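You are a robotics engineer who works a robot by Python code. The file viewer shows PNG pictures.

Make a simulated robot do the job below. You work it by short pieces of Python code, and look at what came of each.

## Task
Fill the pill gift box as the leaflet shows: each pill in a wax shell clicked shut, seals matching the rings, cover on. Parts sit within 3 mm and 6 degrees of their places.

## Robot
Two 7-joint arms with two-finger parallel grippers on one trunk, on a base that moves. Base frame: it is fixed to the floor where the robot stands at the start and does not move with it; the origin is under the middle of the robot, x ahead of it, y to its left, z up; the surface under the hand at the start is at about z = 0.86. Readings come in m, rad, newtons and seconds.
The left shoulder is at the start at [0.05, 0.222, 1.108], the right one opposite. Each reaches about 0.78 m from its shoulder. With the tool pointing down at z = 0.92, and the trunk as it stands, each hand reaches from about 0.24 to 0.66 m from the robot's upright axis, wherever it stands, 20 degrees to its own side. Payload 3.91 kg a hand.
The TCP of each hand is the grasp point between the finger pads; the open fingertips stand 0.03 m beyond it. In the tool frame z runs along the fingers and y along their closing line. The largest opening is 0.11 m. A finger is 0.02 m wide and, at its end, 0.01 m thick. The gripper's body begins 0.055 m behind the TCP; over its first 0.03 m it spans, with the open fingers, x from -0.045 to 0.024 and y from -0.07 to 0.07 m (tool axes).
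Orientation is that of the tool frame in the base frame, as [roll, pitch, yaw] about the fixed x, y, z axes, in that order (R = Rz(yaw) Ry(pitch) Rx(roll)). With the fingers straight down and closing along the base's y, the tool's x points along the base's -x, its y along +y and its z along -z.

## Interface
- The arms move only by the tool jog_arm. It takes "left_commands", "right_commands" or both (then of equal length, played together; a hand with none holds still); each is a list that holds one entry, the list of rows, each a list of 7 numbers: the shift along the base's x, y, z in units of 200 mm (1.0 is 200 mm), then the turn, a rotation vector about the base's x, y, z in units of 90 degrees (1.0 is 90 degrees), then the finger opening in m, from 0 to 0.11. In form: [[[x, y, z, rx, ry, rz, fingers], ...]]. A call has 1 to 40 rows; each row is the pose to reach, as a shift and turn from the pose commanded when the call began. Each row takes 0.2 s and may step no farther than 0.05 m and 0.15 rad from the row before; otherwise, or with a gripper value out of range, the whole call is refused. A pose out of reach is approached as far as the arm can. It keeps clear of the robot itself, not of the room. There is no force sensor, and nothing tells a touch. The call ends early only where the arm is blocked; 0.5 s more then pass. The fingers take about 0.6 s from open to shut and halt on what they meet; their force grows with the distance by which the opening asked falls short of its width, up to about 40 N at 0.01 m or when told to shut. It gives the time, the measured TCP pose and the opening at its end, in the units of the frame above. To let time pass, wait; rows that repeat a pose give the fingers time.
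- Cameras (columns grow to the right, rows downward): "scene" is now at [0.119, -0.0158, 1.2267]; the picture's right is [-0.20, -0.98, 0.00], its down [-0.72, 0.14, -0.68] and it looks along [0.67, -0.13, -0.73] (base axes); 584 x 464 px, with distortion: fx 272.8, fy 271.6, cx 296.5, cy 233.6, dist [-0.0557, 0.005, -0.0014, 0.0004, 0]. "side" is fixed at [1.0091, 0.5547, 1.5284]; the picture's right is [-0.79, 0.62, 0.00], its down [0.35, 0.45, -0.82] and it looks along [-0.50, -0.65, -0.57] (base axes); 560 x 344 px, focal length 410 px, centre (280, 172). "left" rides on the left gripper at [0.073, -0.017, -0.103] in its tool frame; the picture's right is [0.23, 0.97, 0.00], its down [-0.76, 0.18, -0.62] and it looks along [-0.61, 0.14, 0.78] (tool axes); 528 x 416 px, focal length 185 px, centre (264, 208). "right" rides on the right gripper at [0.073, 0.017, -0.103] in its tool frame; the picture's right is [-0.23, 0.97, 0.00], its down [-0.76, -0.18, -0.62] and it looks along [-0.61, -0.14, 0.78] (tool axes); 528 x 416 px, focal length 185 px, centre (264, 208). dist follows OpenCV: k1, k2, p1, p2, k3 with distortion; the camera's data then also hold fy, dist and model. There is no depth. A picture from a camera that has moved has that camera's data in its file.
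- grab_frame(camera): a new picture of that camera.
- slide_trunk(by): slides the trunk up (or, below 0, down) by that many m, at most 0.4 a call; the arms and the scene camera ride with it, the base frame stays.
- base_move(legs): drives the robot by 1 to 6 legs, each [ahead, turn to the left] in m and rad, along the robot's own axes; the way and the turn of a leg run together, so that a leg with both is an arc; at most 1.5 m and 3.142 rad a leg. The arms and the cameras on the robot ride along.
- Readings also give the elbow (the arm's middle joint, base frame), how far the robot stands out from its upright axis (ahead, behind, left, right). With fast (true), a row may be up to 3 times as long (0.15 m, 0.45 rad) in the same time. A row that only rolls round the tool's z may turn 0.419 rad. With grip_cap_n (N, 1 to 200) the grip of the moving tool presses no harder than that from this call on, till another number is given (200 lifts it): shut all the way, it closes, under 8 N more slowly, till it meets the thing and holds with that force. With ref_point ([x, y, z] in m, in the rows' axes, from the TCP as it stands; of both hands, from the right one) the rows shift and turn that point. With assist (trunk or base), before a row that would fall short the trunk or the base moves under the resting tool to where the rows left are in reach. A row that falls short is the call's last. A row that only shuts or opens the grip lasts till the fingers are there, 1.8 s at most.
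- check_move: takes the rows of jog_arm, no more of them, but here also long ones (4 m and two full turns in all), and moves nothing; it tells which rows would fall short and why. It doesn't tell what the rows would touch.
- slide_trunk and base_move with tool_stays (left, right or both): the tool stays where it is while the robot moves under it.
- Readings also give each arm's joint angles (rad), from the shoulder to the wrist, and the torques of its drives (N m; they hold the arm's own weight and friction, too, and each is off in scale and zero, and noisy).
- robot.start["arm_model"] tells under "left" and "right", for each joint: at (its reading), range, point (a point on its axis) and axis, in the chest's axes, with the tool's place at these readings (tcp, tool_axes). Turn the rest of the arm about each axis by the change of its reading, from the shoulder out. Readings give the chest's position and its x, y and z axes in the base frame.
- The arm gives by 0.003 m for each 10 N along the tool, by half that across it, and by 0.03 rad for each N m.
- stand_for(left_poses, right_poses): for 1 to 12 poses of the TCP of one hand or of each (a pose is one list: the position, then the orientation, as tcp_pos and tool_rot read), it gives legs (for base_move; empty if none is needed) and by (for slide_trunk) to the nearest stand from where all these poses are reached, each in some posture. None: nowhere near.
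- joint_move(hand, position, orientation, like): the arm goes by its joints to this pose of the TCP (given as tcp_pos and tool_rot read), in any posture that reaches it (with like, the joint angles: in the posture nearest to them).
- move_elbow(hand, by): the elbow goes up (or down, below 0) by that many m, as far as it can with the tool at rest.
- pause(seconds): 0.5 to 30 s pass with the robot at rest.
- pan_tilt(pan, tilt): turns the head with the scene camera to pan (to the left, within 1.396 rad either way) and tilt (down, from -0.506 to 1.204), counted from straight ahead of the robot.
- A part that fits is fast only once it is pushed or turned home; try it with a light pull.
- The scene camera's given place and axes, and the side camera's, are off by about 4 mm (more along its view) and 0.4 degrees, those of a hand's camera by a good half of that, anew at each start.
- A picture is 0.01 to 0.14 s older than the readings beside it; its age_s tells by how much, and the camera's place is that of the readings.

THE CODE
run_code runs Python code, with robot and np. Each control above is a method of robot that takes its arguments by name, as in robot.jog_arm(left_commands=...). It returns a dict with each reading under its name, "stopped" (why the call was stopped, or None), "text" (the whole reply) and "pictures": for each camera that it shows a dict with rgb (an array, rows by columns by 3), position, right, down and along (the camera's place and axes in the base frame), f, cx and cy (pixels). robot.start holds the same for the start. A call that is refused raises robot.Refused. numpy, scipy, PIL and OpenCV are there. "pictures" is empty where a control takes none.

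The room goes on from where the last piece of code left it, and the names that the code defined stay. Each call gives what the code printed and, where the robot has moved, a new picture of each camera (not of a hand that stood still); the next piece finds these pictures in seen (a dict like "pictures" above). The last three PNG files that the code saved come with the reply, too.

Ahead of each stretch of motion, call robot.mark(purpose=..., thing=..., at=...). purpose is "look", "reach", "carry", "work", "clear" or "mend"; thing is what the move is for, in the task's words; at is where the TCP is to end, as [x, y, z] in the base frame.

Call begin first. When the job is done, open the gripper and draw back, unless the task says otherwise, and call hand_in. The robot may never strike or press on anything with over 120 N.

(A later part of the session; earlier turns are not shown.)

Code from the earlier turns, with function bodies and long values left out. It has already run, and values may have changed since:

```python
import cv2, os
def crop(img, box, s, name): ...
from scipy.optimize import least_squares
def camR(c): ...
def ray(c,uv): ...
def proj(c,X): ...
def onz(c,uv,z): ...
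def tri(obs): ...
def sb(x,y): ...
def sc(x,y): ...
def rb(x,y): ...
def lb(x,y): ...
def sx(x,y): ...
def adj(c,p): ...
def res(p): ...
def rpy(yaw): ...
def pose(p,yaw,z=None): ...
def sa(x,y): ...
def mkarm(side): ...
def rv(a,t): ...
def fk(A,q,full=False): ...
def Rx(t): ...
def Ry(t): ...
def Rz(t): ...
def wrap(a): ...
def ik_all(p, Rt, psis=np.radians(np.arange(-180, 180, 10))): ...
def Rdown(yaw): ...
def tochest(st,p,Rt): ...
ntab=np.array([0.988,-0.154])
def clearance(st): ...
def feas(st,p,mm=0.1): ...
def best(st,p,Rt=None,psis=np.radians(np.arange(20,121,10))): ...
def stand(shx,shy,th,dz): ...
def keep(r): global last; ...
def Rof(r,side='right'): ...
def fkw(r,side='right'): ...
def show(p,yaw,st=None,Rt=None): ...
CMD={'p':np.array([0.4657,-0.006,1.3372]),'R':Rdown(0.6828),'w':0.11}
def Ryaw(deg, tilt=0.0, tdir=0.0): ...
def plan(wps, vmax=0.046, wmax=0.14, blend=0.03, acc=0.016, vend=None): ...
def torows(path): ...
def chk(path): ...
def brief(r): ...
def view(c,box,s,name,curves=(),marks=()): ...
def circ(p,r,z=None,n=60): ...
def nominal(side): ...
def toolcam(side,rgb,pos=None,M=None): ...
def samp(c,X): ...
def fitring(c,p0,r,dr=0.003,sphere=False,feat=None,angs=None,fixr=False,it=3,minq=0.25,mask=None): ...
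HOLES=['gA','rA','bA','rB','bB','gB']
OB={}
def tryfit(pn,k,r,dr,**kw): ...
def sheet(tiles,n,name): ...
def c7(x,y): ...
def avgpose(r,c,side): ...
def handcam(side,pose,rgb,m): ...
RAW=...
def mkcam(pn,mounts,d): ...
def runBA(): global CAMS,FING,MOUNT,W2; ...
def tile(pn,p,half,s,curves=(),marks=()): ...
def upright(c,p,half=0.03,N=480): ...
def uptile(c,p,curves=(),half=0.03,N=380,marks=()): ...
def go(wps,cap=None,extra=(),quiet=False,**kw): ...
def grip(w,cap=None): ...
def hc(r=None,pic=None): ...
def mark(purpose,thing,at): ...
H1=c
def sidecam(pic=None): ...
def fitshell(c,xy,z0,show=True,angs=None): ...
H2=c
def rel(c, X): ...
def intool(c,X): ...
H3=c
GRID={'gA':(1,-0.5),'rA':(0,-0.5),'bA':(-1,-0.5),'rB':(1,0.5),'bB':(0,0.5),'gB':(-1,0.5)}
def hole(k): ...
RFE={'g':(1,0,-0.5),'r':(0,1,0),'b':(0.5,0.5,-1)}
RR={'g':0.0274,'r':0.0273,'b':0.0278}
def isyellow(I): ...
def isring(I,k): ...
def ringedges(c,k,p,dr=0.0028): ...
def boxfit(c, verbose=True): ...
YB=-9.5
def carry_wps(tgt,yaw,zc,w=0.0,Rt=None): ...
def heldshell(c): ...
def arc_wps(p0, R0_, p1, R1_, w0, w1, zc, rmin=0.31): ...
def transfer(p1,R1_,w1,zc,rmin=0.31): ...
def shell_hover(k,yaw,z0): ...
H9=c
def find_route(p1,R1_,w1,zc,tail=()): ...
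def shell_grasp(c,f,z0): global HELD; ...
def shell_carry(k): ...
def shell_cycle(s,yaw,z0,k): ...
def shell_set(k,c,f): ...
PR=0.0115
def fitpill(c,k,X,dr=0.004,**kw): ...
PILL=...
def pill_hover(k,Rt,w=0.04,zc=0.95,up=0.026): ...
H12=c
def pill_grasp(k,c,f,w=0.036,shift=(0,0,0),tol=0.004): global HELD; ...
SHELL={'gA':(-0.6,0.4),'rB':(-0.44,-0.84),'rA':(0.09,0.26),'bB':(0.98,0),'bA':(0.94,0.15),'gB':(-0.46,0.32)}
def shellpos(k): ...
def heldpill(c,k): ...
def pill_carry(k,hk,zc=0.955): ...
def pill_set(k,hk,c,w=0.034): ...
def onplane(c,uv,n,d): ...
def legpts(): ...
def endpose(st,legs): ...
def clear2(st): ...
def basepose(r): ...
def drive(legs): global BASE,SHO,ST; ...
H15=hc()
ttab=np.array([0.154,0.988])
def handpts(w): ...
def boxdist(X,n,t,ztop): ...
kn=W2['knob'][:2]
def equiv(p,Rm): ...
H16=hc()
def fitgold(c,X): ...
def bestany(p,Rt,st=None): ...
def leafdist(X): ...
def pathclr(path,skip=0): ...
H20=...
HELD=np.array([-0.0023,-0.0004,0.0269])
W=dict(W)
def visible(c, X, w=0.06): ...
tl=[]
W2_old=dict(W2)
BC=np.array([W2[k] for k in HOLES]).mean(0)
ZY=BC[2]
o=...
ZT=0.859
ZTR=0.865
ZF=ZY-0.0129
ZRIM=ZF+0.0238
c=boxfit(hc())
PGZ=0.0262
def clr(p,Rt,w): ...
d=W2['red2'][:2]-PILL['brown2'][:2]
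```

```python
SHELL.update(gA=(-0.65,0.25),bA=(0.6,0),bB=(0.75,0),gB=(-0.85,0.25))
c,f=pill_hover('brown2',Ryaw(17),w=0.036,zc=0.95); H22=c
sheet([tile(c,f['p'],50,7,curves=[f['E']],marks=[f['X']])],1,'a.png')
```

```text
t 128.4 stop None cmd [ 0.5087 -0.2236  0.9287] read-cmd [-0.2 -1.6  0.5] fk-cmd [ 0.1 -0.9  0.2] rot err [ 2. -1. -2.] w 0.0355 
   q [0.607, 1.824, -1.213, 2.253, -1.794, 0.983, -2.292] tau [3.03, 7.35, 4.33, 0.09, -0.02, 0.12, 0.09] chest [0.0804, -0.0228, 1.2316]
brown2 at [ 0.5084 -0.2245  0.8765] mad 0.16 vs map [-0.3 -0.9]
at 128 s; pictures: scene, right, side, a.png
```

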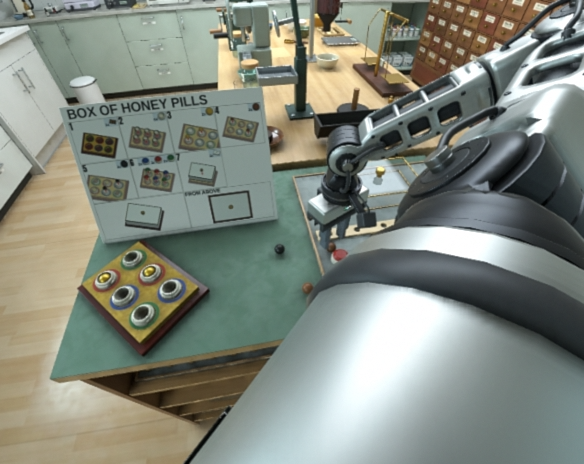

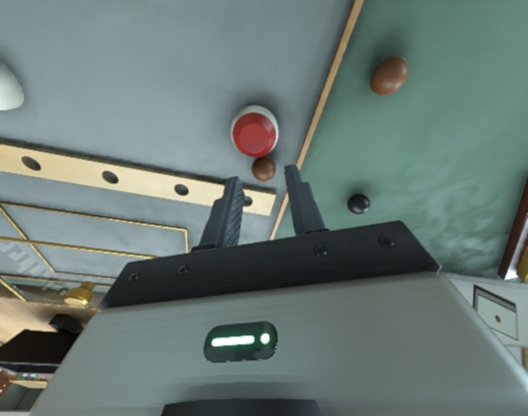

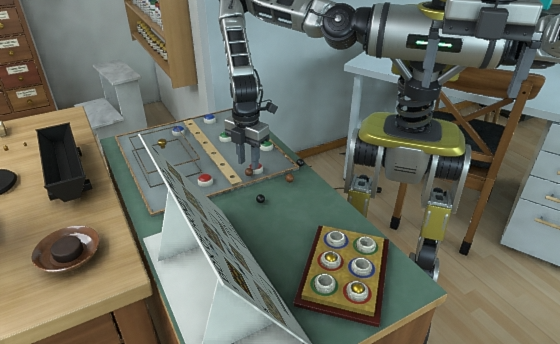

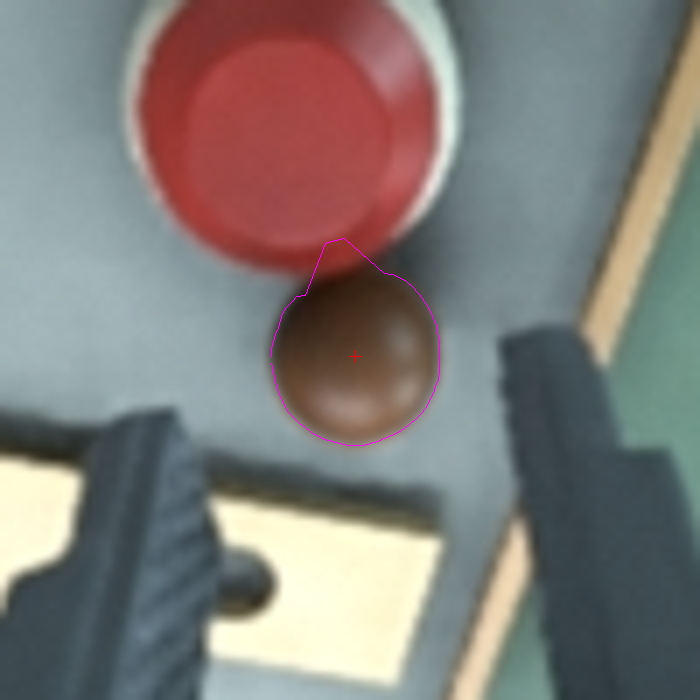

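```python
c,f=pill_grasp('brown2',c,f,w=0.035); t1=tile(c,f['p'],50,7,curves=[f['E']],marks=[f['X']])
c,f=pill_carry('brown2','gA',zc=0.957); H23=c
sheet([t1,tile(c,f['p'],50,7,curves=[f['E'],circ(shellpos('gA'),0.0135)],marks=[f['X']])],2,'a.png')
```

```text
before grip [ 0.7  0.6 26.6] 0.29 z err [ 1.2 -0.7  0.4]
t 130.5 stop None cmd [ 0.5086 -0.224   0.9027] read-cmd [ 1.4 -0.5 -0.1] fk-cmd [ 0.8 -0.5  0. ] rot err [ 3. -3.  3.] w 0.0227 
   q [0.569, 1.763, -1.248, 2.206, -1.864, 0.939, -2.269] tau [3.27, 7.68, 4.18, 0.14, 0.03, 0.03, 0.0] chest [0.0804, -0.0228, 1.2316]
held [ 0.2 -0.4 26.5] 0.36
t 133.8 stop None cmd [0.6132 0.1892 0.9374] read-cmd [-0.9 -0.4  0.8] fk-cmd [-1.4 -0.9  1.6] rot err [ 2. -0.  4.] w 0.0226 
   q [1.15, 0.29, -1.126, 1.045, -2.075, 1.621, -1.724] tau [15.22, -1.16, 4.58, 1.73, -0.01, -0.05, 0.07] chest [0.0787, -0.0232, 1.2344]
boxfit d [ 0.41 -0.63 -0.41 -0.16 -0.33 -0.04 -0.2  -0.09 -0.34] n {'gA': 52, 'rA': 90, 'bA': 90, 'rB': 90, 'bB': 62, 'gB': 23} mad 0.048 pose-cmd [-0.46 -1.21  0.54]
held now [ 0.2  0.1 26.5] 0.25
to shell [  0.65   1.14 -16.04]
at 134 s; pictures: scene, right, side, a.png
```

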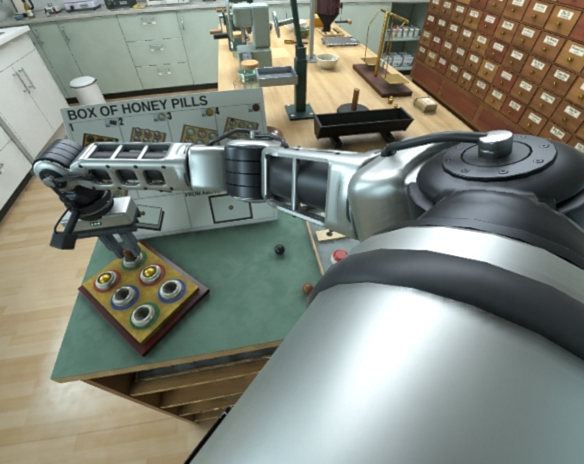

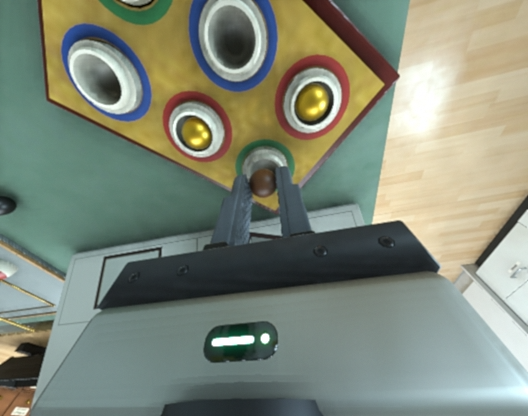

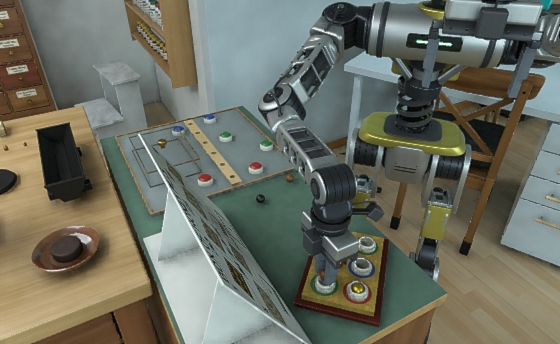

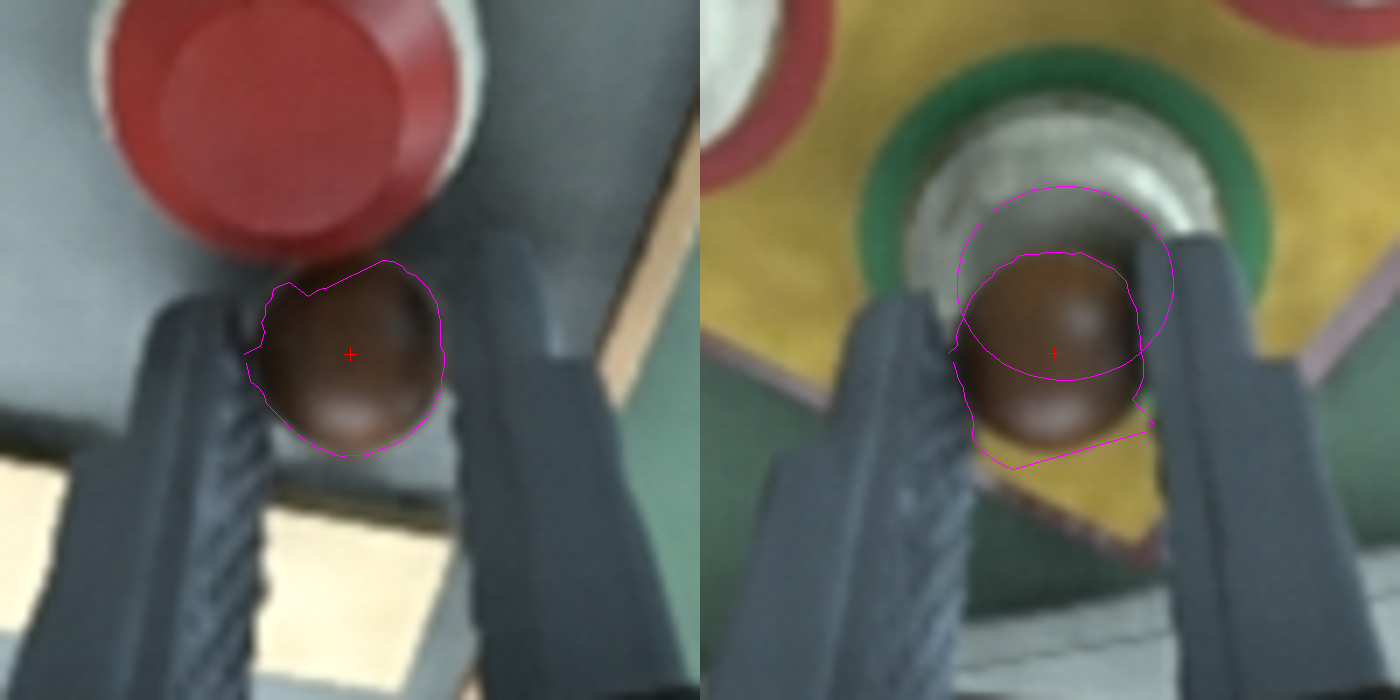

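```python
BIAS=np.array([0.0002,-0.0003,0.0003])
c=pill_set('brown2','gA',H23); H24=c; os.replace('a.png','b.png')
c,f=pill_hover('brown1',Ryaw(-9,10,171),w=0.04,zc=0.948); H25=c
sheet([tile(c,f['p'],50,7,curves=[f['E']],marks=[f['X']])],1,'a.png')
```

```text
boxfit d [ 0.66 -0.33 -0.36  0.12  0.1  -1.28 -0.17 -0.07 -0.35] n {'gA': 52, 'rA': 90, 'bA': 82, 'rB': 90, 'bB': 60, 'gB': 20} mad 0.045 pose-cmd [-0.21 -0.78  0.99]
err [-0.3 -0.3  0.7]
t 135.2 stop None cmd [0.6134 0.1901 0.9278] read-cmd [-0.6  0.8  0.8] fk-cmd [-1.6 -0.6  1.6] rot err [ 2. -0.  4.] w 0.0341 
   q [1.14, 0.281, -1.133, 1.023, -2.08, 1.599, -1.735] tau [15.71, -0.81, 4.55, 1.98, 0.02, 0.04, 0.05] chest [0.0786, -0.0231, 1.2343]
t 138.0 stop None cmd [ 0.4377 -0.1401  0.9223] read-cmd [ 0.4 -0.1 -1.9] fk-cmd [-0.9 -0.4 -0.6] rot err [-2. -1.  6.] w 0.0394 
   q [0.456, 1.545, -1.004, 2.368, -1.812, 1.21, -1.557] tau [4.17, 6.37, 3.95, 1.12, 0.12, 0.12, 0.07] chest [0.0786, -0.0232, 1.234]
brown1 at [ 0.433  -0.1396  0.8705] mad 0.11 vs map [-0.3 -0.2]
at 138 s; pictures: scene, right, side, b.png, a.png
```

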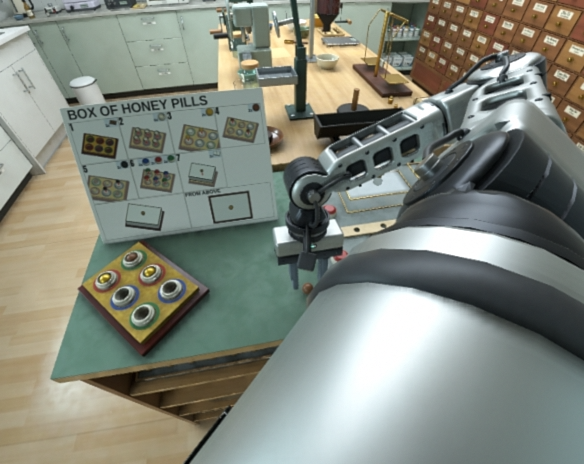

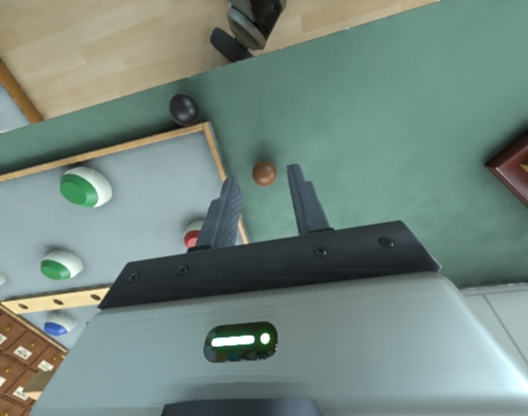

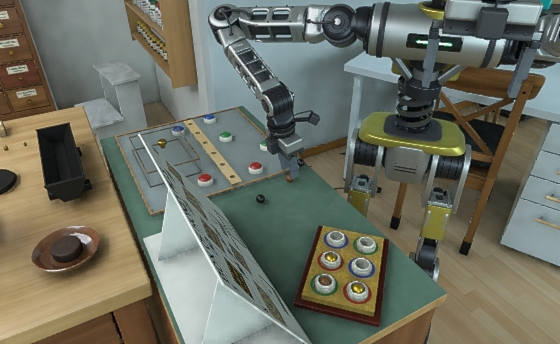

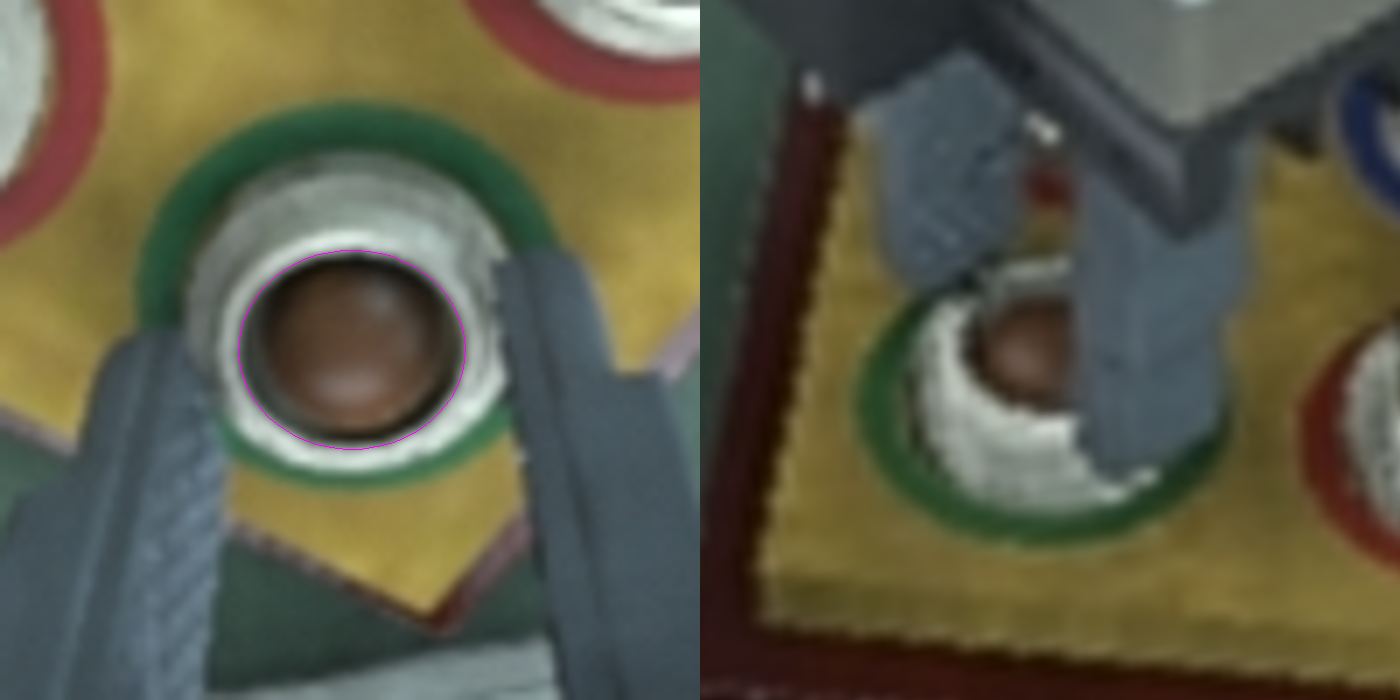

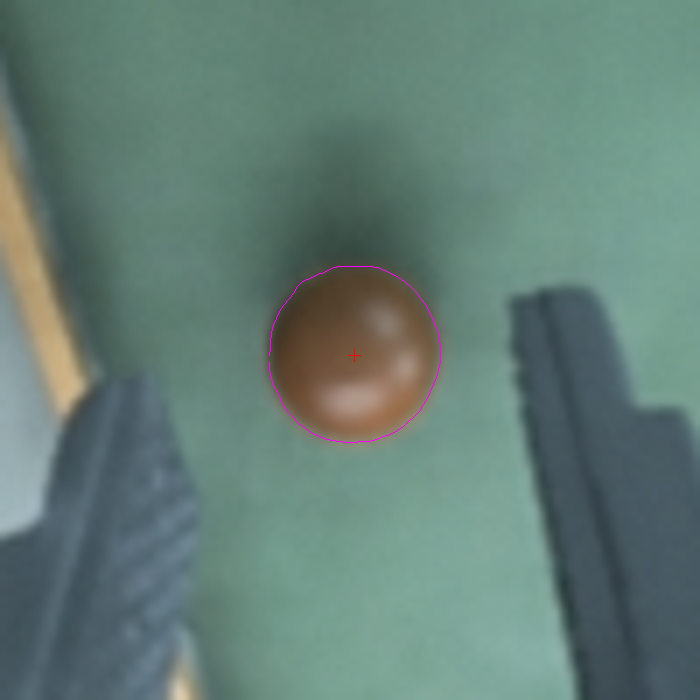

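```python
c,f=pill_grasp('brown1',c,f,w=0.036); t1=tile(c,f['p'],50,7,curves=[f['E']],marks=[f['X']])
c,f=pill_carry('brown1','gB',zc=0.945); H26=c
sheet([t1,tile(c,f['p'],50,7,curves=[f['E'],circ(shellpos('gB'),0.0135)],marks=[f['X']])],2,'a.png')
```

```text
before grip [-0.5  0.7 26.6] 0.19 z err [-0.5 -1.   0.4]
t 140.6 stop None cmd [ 0.4374 -0.1403  0.8963] read-cmd [-1.1 -1.   0.5] fk-cmd [-0.9 -1.3  0.7] rot err [-4.  2.  3.] w 0.0222 
   q [0.414, 1.501, -1.038, 2.321, -1.883, 1.173, -1.557] tau [4.56, 7.04, 4.4, 1.44, 0.15, 0.06, 0.03] chest [0.0787, -0.0231, 1.234]
held [-0.1 -0.2 26.7] 0.16
t 143.2 stop None cmd [0.4713 0.1677 0.9376] read-cmd [ 1.4 -1.1  0.4] fk-cmd [ 0.9 -1.7  0.4] rot err [ 2. -0.  4.] w 0.0222 
   q [1.012, 0.391, -1.196, 1.667, -2.077, 1.74, -1.241] tau [12.43, -0.47, 5.41, 2.08, -0.08, -0.06, 0.08] chest [0.0799, -0.0235, 1.2323]
boxfit d [-0.44  0.25  0.31 -1.02  1.61 -0.52 -0.15 -0.15 -0.18] n {'rA': 28, 'bA': 52, 'rB': 53, 'bB': 40, 'gB': 51} mad 0.068 pose-cmd [ 0.69 -0.9   0.5 ]
held now [-0.3  0.1 26.7] 0.31
to shell [ -0.65   0.35 -16.  ]
at 143 s; pictures: scene, right, side, a.png
```

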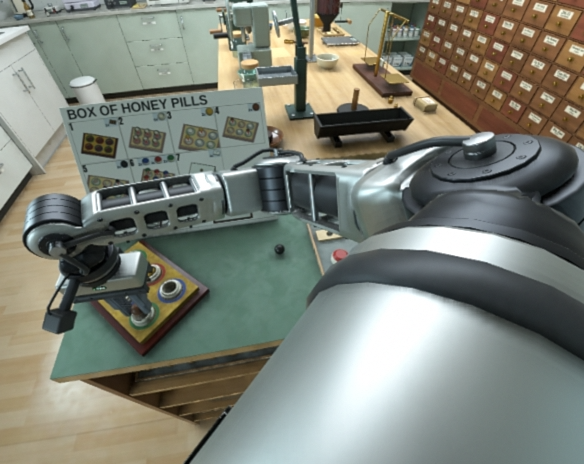

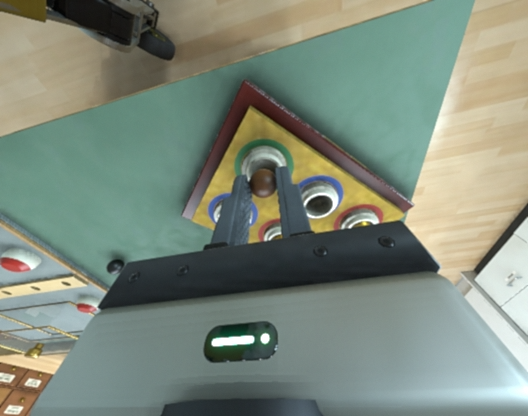

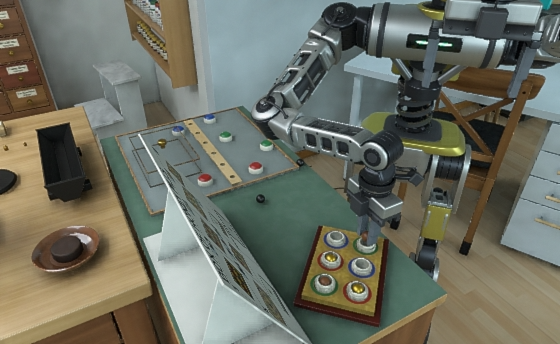

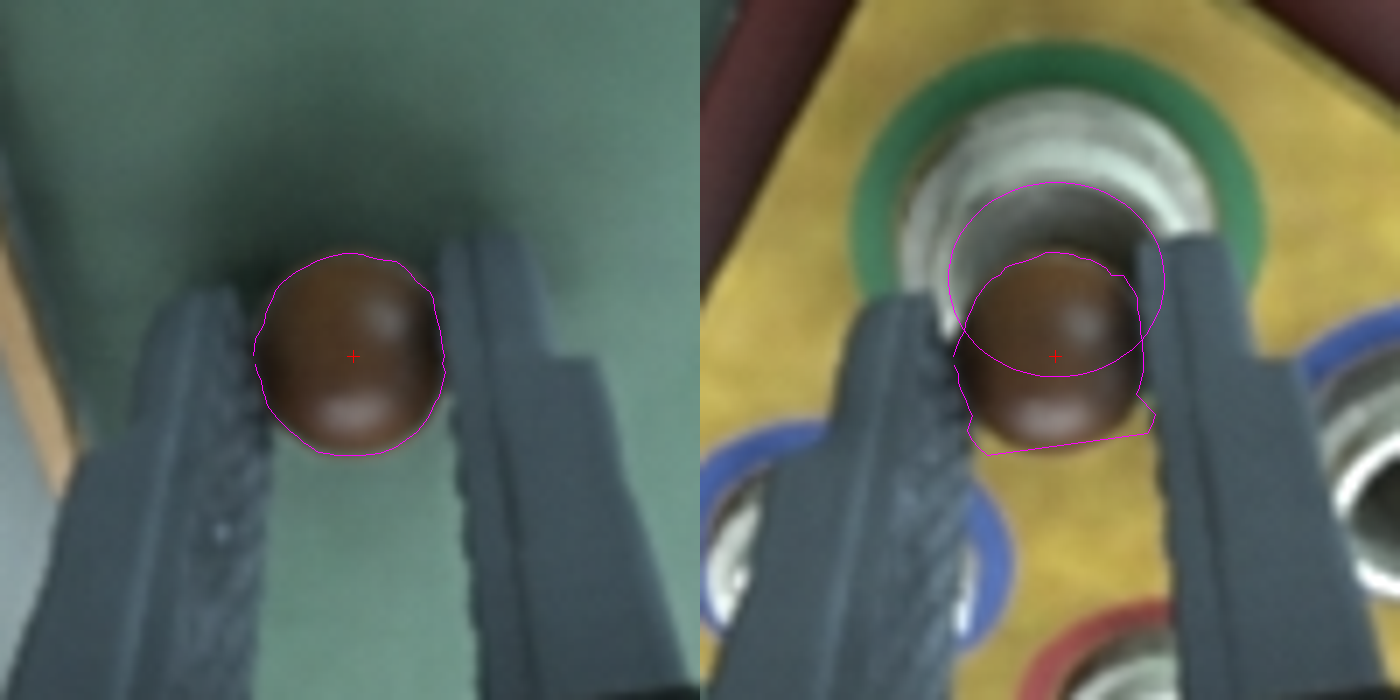

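```python
BIAS=np.array([0.0002,-0.0006,0.0005])
c=pill_set('brown1','gB',H26); H27=c; os.replace('a.png','b.png')
c,f=pill_hover('black1',Ryaw(-9.5),w=0.04,zc=0.948); H28=c
sheet([tile(c,f['p'],50,7,curves=[f['E']],marks=[f['X']])],1,'a.png')
```

```text
boxfit d [-0.08 -0.24  0.53  0.25  0.83 -1.05 -0.12 -0.07 -0.16] n {'rA': 24, 'bA': 50, 'rB': 40, 'bB': 38, 'gB': 51} mad 0.075 pose-cmd [ 0.71 -0.53  0.83]
err [0.4 0.1 0.3]
t 144.8 stop None cmd [0.4712 0.1681 0.9277] read-cmd [1.  0.4 0.4] fk-cmd [ 0.2 -0.7  0.6] rot err [2. 2. 4.] w 0.0342 
   q [1.0, 0.387, -1.208, 1.651, -2.089, 1.717, -1.248] tau [12.53, -1.12, 5.38, 1.88, 0.02, 0.06, 0.04] chest [0.0799, -0.0234, 1.2323]
t 147.3 stop None cmd [ 0.5467 -0.1164  0.9227] read-cmd [0.4 0.6 1. ] fk-cmd [ 1.1 -0.7  0.7] rot err [ 2. -1. -5.] w 0.0405 
   q [0.712, 1.375, -1.066, 2.091, -1.878, 1.351, -1.658] tau [6.31, 5.43, 5.24, 1.12, -0.08, 0.05, 0.08] chest [0.0799, -0.0235, 1.2323]
black1 at [ 0.5464 -0.1162  0.8705] mad 0.35 vs map [-0.3  0.2]
at 147 s; pictures: scene, right, side, b.png, a.png
```

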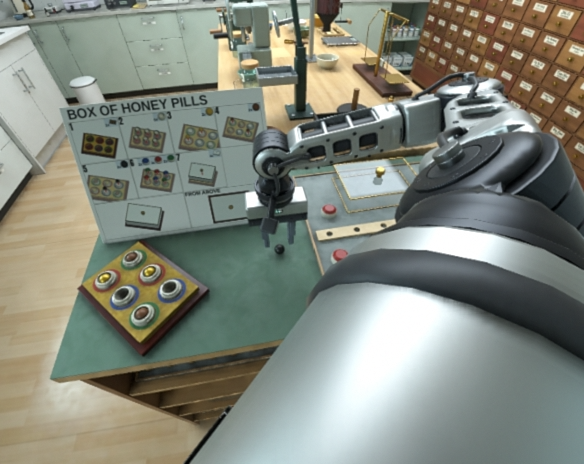

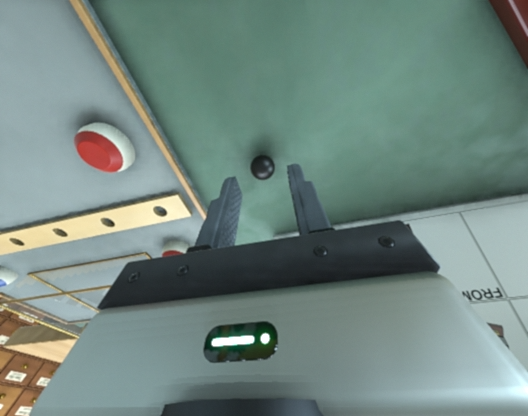

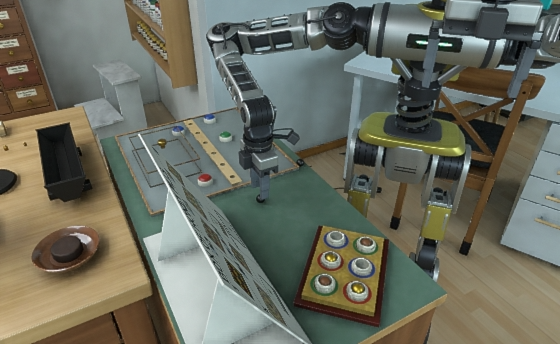

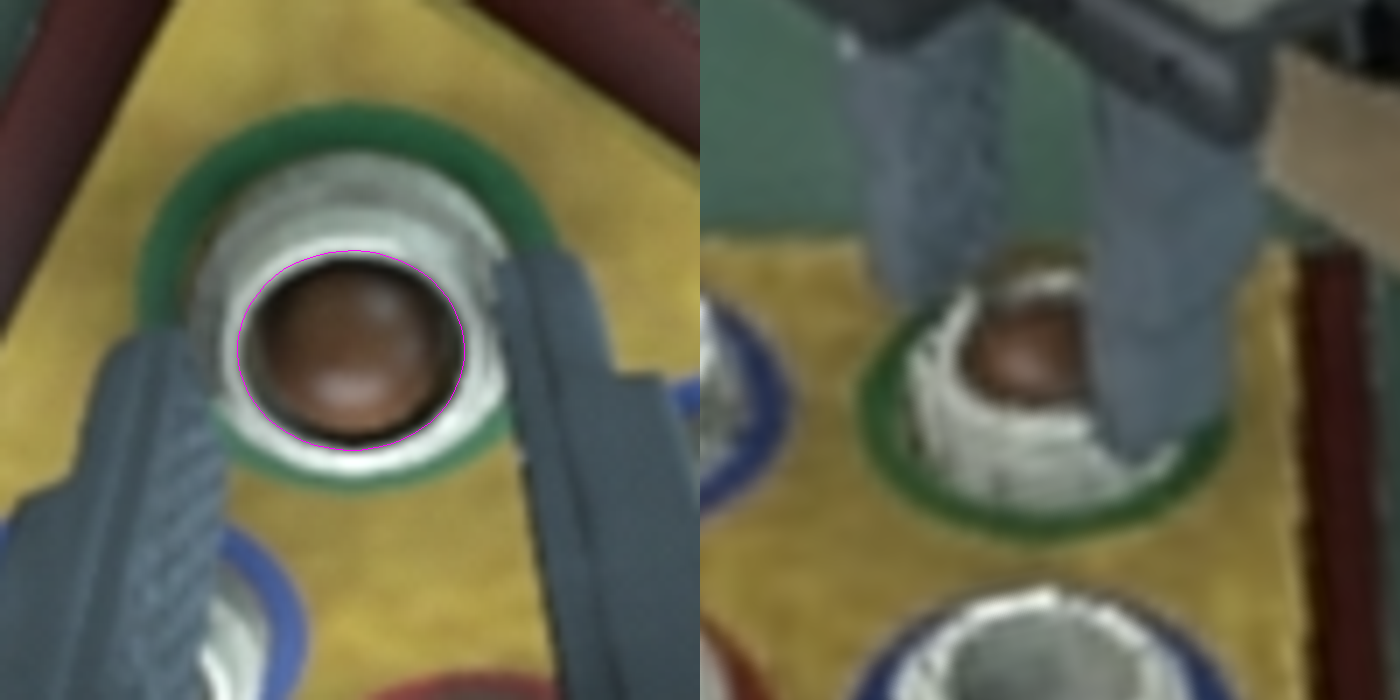

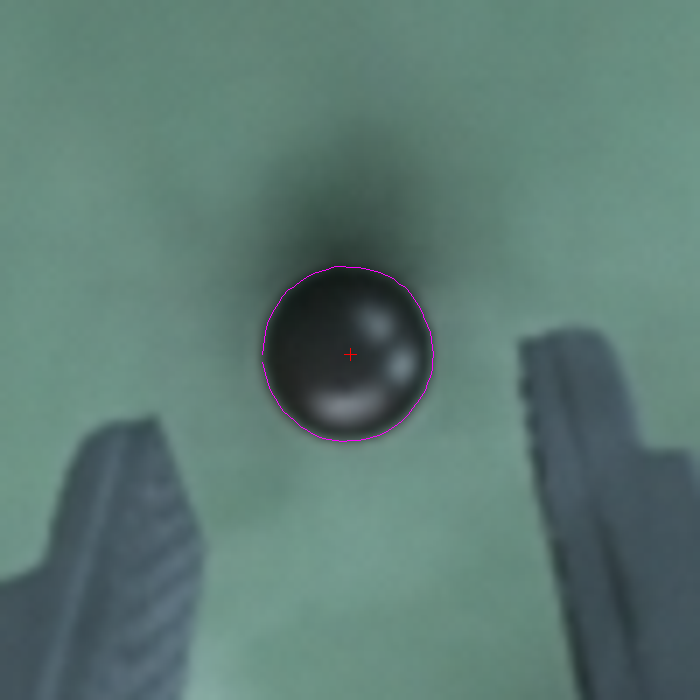

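```python
c,f=pill_grasp('black1',c,f,w=0.036); t1=tile(c,f['p'],50,7,curves=[f['E']],marks=[f['X']])
c,f=pill_carry('black1','bB',zc=0.952); H29=c
sheet([t1,tile(c,f['p'],50,7,curves=[f['E'],circ(shellpos('bB'),0.0135)],marks=[f['X']])],2,'a.png')
```

```text
before grip [-1.2  0.2 26.7] 0.33 z err [-0.5 -0.3  0.5]
t 149.7 stop None cmd [ 0.5459 -0.1163  0.8967] read-cmd [-0.3  0.3  0. ] fk-cmd [-0.7 -0.8  1.1] rot err [ 3.  1. -5.] w 0.0224 
   q [0.668, 1.346, -1.096, 2.058, -1.932, 1.297, -1.653] tau [6.89, 5.98, 5.39, 1.04, 0.02, 0.02, 0.04] chest [0.08, -0.0234, 1.2323]
held [-1.4  0.3 26.8] 0.36
t 152.5 stop None cmd [0.5237 0.2046 0.9376] read-cmd [-1.1 -0.3  0.5] fk-cmd [-0.7 -1.6  1.4] rot err [ 1.  1. -5.] w 0.0224 
   q [1.1, 0.291, -1.196, 1.358, -2.063, 1.679, -1.414] tau [14.0, -0.77, 5.16, 2.2, -0.03, -0.04, 0.06] chest [0.0799, -0.0235, 1.2323]
boxfit d [-0.16  0.06 -0.11 -0.11  0.01  1.12 -0.24 -0.18 -0.28] n {'gA': 28, 'rA': 50, 'bA': 68, 'rB': 42, 'bB': 54, 'gB': 90} mad 0.067 pose-cmd [-1.05 -1.32  1.1 ]
held now [-1.1  0.1 26.8] 0.48
to shell [  1.55   0.81 -16.6 ]
at 153 s; pictures: scene, right, side, a.png
```

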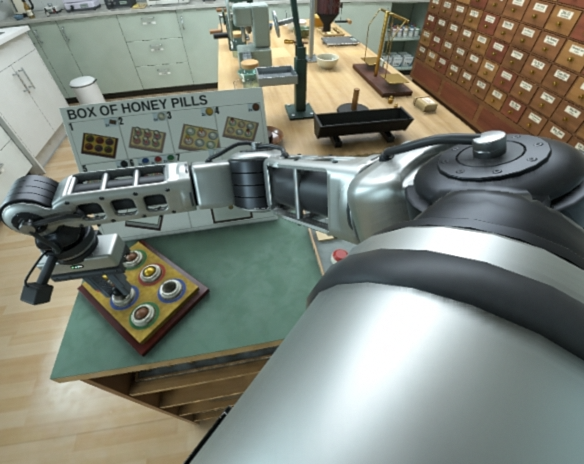

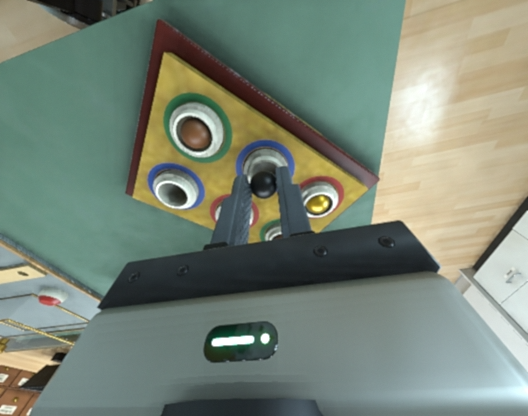

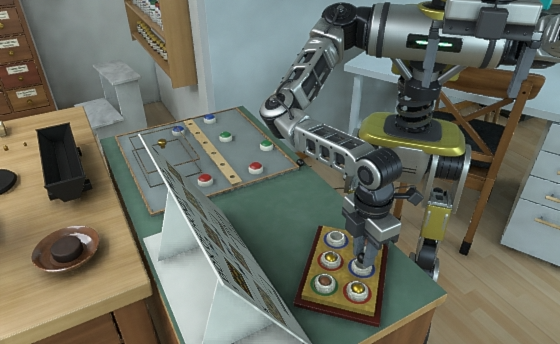

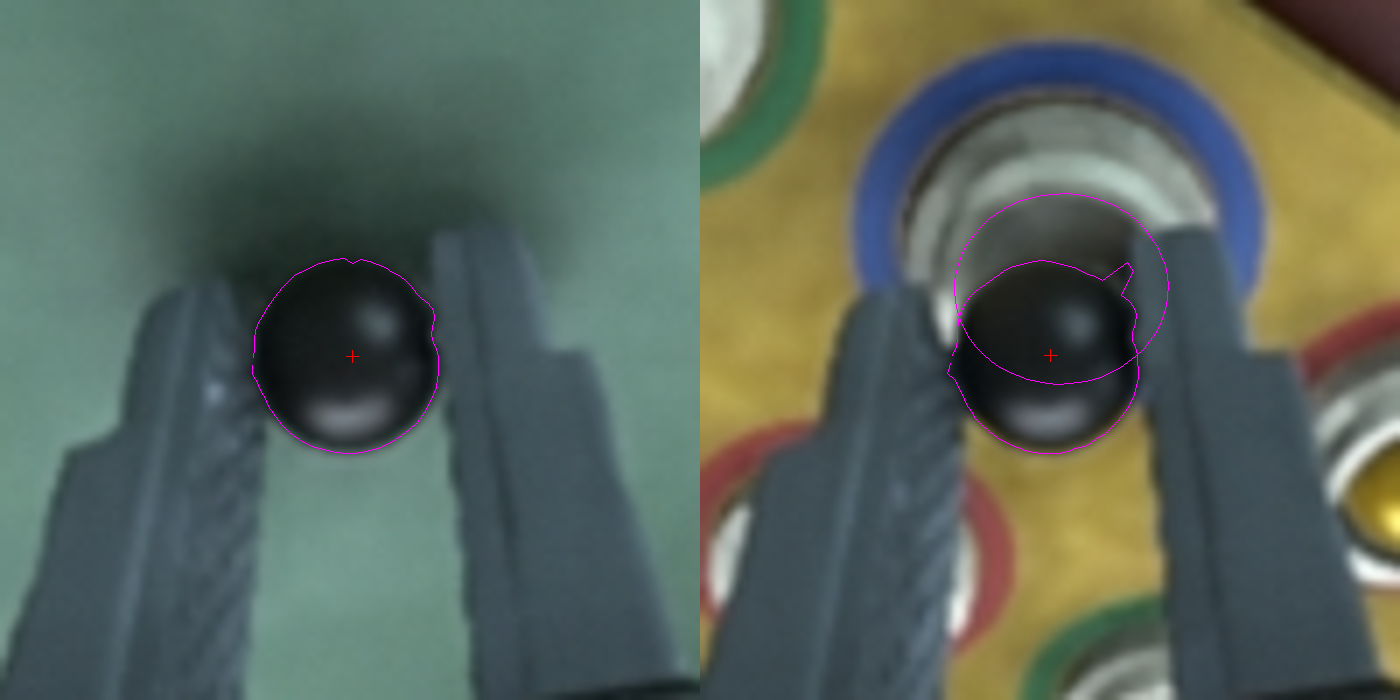

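```python
HELD[1]=-0.0003
c=pill_set('black1','bB',H29); H30=c; os.replace('a.png','b.png')
f=fitpill(H25,'black2',PILL['black2']); print(f['X'],f['mad'],f['X'][:2]@ntab)
def nt(n,t,z): return np.r_[np.linalg.solve(np.array([ntab,ttab]),[n,t]),z]
tb=PILL['black2'][:2]@ttab; print(tb)
cur=[np.array([nt(n,tb-0.08,z),nt(n,tb+0.02,z)]) for n,z in((0.397,0.869),(0.403,0.869),(0.397,0.859))]
sheet([uptile(cc,PILL['black2'],cur,half=0.05,N=500) for cc in (H25,H1c:=handcam('right',H1['pose'],H1['rgb'],MOUNT['right']),CAMS['H15'])],3,'a.png')
for tl_ in (18,22,25,28):
    Rt=Ryaw(-9,tl_,171); p=PILL['black2']-Rt[:,2]*PGZ
    wps=[(CMD['p']+[0,0,0.022],CMD['R'],0.036),(p+[0.05,0.05,0.05],Rt,0.036),(p+[0,0,0.024],Rt,0.036),(p,Rt,0.036),(p+[0,0,0.024],Rt,0.036),(p+[0.05,0.05,0.05],Rt,0.036),(np.r_[hole('bA')[:2],0.95],Ryaw(YB),0.036)]
    X=p+handpts(0.036)@Rt.T
    print(tl_,len(plan(wps)),chk(plan(wps)),bestany(p+[0,0,0.024],Rt).get(0),'rim',round(1000*boxdist(X,(0.397,0.41),(-0.55,-0.108),0.869),1),clr(p,Rt,0.036))
```

```text
Traceback (most recent call last):
  File "code63", line 8
SyntaxError: assignment expression cannot be used in a comprehension iterable expression
at 153 s; pictures: none, as the robot has not moved
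```

```python
HELD[1]=-0.0003
c=pill_set('black1','bB',H29); H30=c; os.replace('a.png','b.png')
f=fitpill(H25,'black2',PILL['black2']); print(f['X'],f['mad'],f['X'][:2]@ntab)
def nt(n,t,z): return np.r_[np.linalg.solve(np.array([ntab,ttab]),[n,t]),z]
tb=PILL['black2'][:2]@ttab; print(tb)
cur=[np.array([nt(n,tb-0.08,z),nt(n,tb+0.02,z)]) for n,z in((0.397,0.869),(0.403,0.869),(0.397,0.859))]
sheet([uptile(cc,PILL['black2'],cur,half=0.05,N=500) for cc in (H25,CAMS['H1'],CAMS['H15'])],3,'a.png')
for tl_ in (18,22,25,28):
    Rt=Ryaw(-9,tl_,171); p=PILL['black2']-Rt[:,2]*PGZ
    wps=[(CMD['p']+[0,0,0.022],CMD['R'],0.036),(p+[0.05,0.05,0.05],Rt,0.036),(p+[0,0,0.024],Rt,0.036),(p,Rt,0.036),(p+[0,0,0.024],Rt,0.036),(p+[0.05,0.05,0.05],Rt,0.036),(np.r_[hole('bA')[:2],0.95],Ryaw(YB),0.036)]
    X=p+handpts(0.036)@Rt.T
    print(tl_,len(plan(wps)),chk(plan(wps)),bestany(p+[0,0,0.024],Rt).get(0),'rim',round(1000*boxdist(X,(0.397,0.41),(-0.55,-0.108),0.869),1),clr(p,Rt,0.036))
```

```text
boxfit d [-0.23 -0.23 -0.06  0.59  0.21  1.29 -0.21 -0.14 -0.26] n {'gA': 23, 'rA': 46, 'bA': 67, 'rB': 40, 'bB': 58, 'gB': 90} mad 0.057 pose-cmd [ 0.17 -1.62  0.73]
err [ 0.2 -0.9  0.1]
t 154.0 stop None cmd [0.524  0.2053 0.9276] read-cmd [-1.1 -0.2 -0.1] fk-cmd [-0.6 -1.4  0.8] rot err [ 3.  1. -5.] w 0.0335 
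   q [1.087, 0.286, -1.206, 1.339, -2.073, 1.655, -1.424] tau [14.51, -1.15, 5.42, 1.5, 0.05, 0.03, -0.01] chest [0.08, -0.0234, 1.2323]
[ 0.3617 -0.1804  0.8705] 0.37139108429491263 0.3851562742581395
-0.12223280071961484
18 21 every row is in reach (np.float64(0.02), 60, [-0.71, 0.69, 0.4, 2.5, -2.05, 1.92, -1.95]) rim 2.0 {'cover': np.float64(188.8), 'table': np.float64(3.6), 'knob': np.float64(268.1)}
22 21 every row is in reach (np.float64(0.07), 90, [-1.01, 1.15, 0.47, 2.44, -1.79, 1.47, -1.8]) rim 1.8 {'cover': np.float64(179.8), 'table': np.float64(3.0), 'knob': np.float64(260.1)}
25 21 every row is in reach (np.float64(0.11), 90, [-0.97, 1.16, 0.45, 2.4, -1.72, 1.49, -1.84]) rim 1.6 {'cover': np.float64(172.9), 'table': np.float64(2.7), 'knob': np.float64(254.5)}
28 21 every row is in reach (np.float64(0.16), 70, [-0.71, 0.87, 0.37, 2.36, -1.79, 1.82, -1.92]) rim 1.4 {'cover': np.float64(166.1), 'table': np.float64(2.3), 'knob': np.float64(249.1)}
at 154 s; pictures: scene, right, side, b.png, a.png
```

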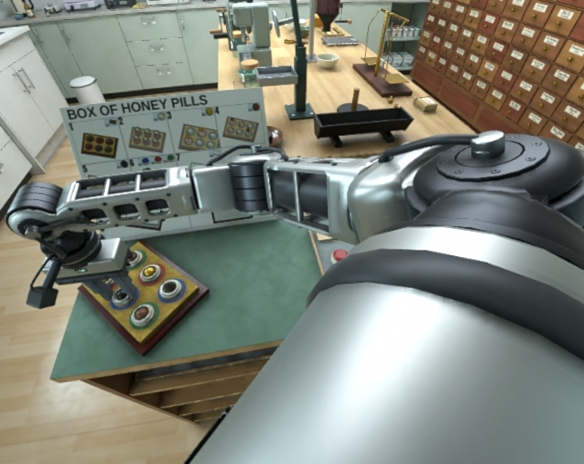

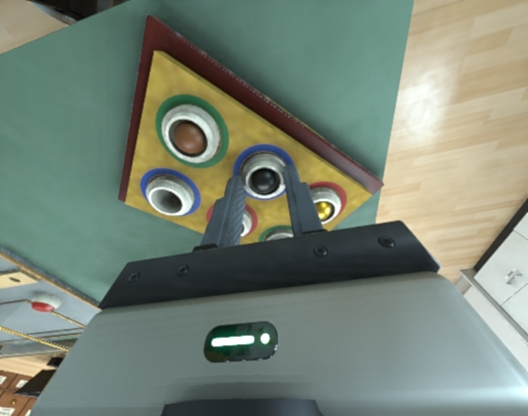

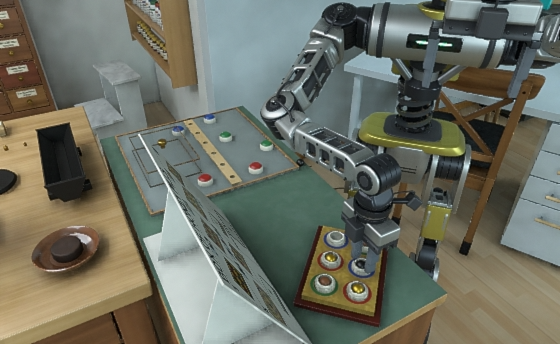

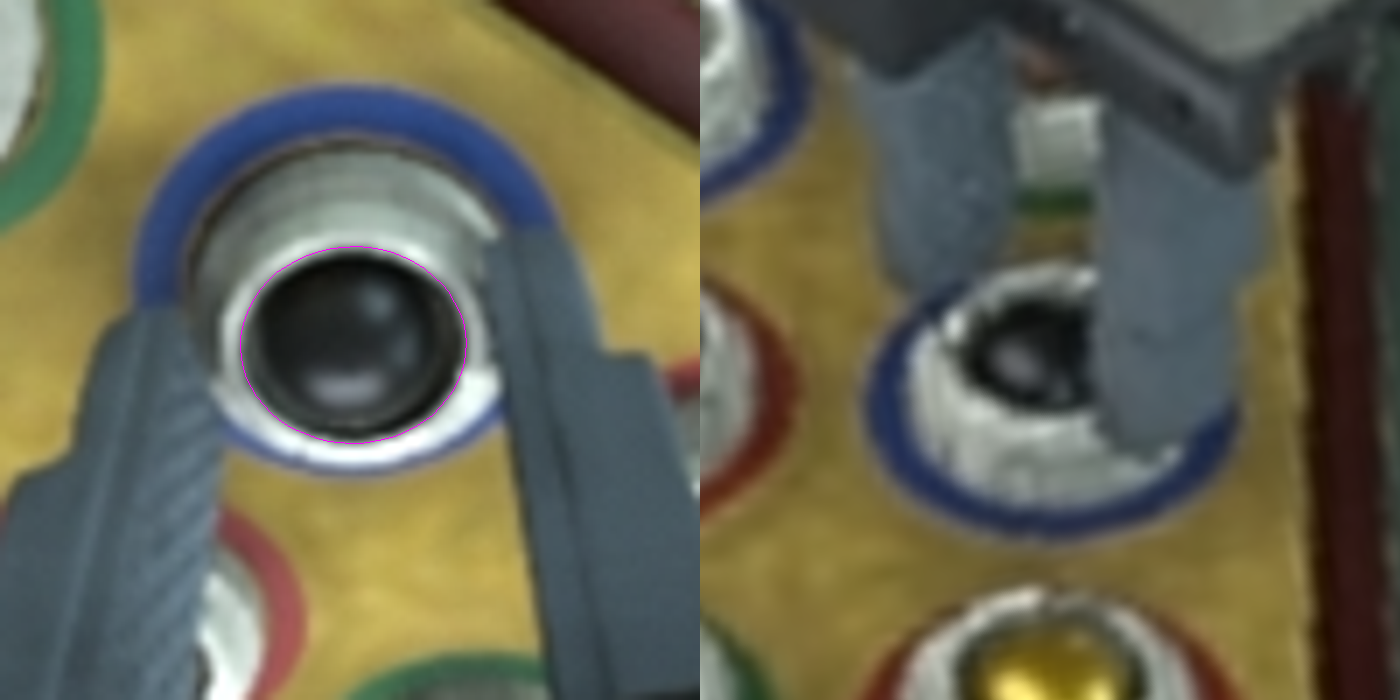

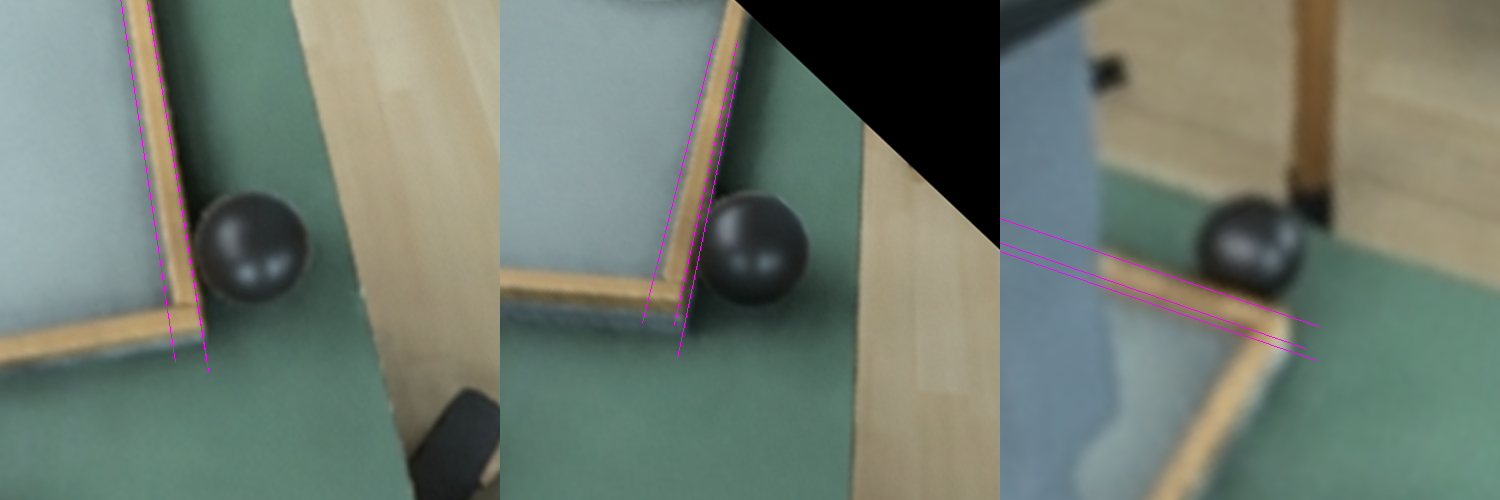

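```python
Rt=Ryaw(-9,23,171); sft=np.r_[-0.002*ntab,0]; p=PILL['black2']-Rt[:,2]*PGZ+sft
wps=[(CMD['p']+[0,0,0.022],CMD['R'],0.036),(p+[0.05,0.05,0.05],Rt,0.036),(p+[0,0,0.026],Rt,0.036)]
t=chk(plan(wps+[(p,Rt,0.036)])); assert t.startswith('every')
mark('reach','black pill',p)
go(wps,vend=0.006); c=hc(); H31=c; f=fitpill(c,'black2',PILL['black2']); print(f['X'],f['mad'],np.round((f['X']-PILL['black2'])*1000,1))
sheet([tile(c,f['p'],50,7,curves=[f['E']]+cur,marks=[f['X']])],1,'a.png')
```

```text
t 157.1 stop None cmd [ 0.3697 -0.1814  0.9206] read-cmd [-0.9 -0.  -0.7] fk-cmd [ 0.  -0.5 -0.3] rot err [-3. -1.  3.] w 0.0357 
   q [0.339, 1.745, -1.112, 2.44, -1.62, 0.984, -1.742] tau [2.82, 7.16, 3.28, 1.41, 0.32, 0.19, 0.09] chest [0.08, -0.0234, 1.2323]
[ 0.3612 -0.1808  0.8705] 0.5601446182582721 [-0.4 -0.7  0. ]
at 157 s; pictures: scene, right, side, a.png
```

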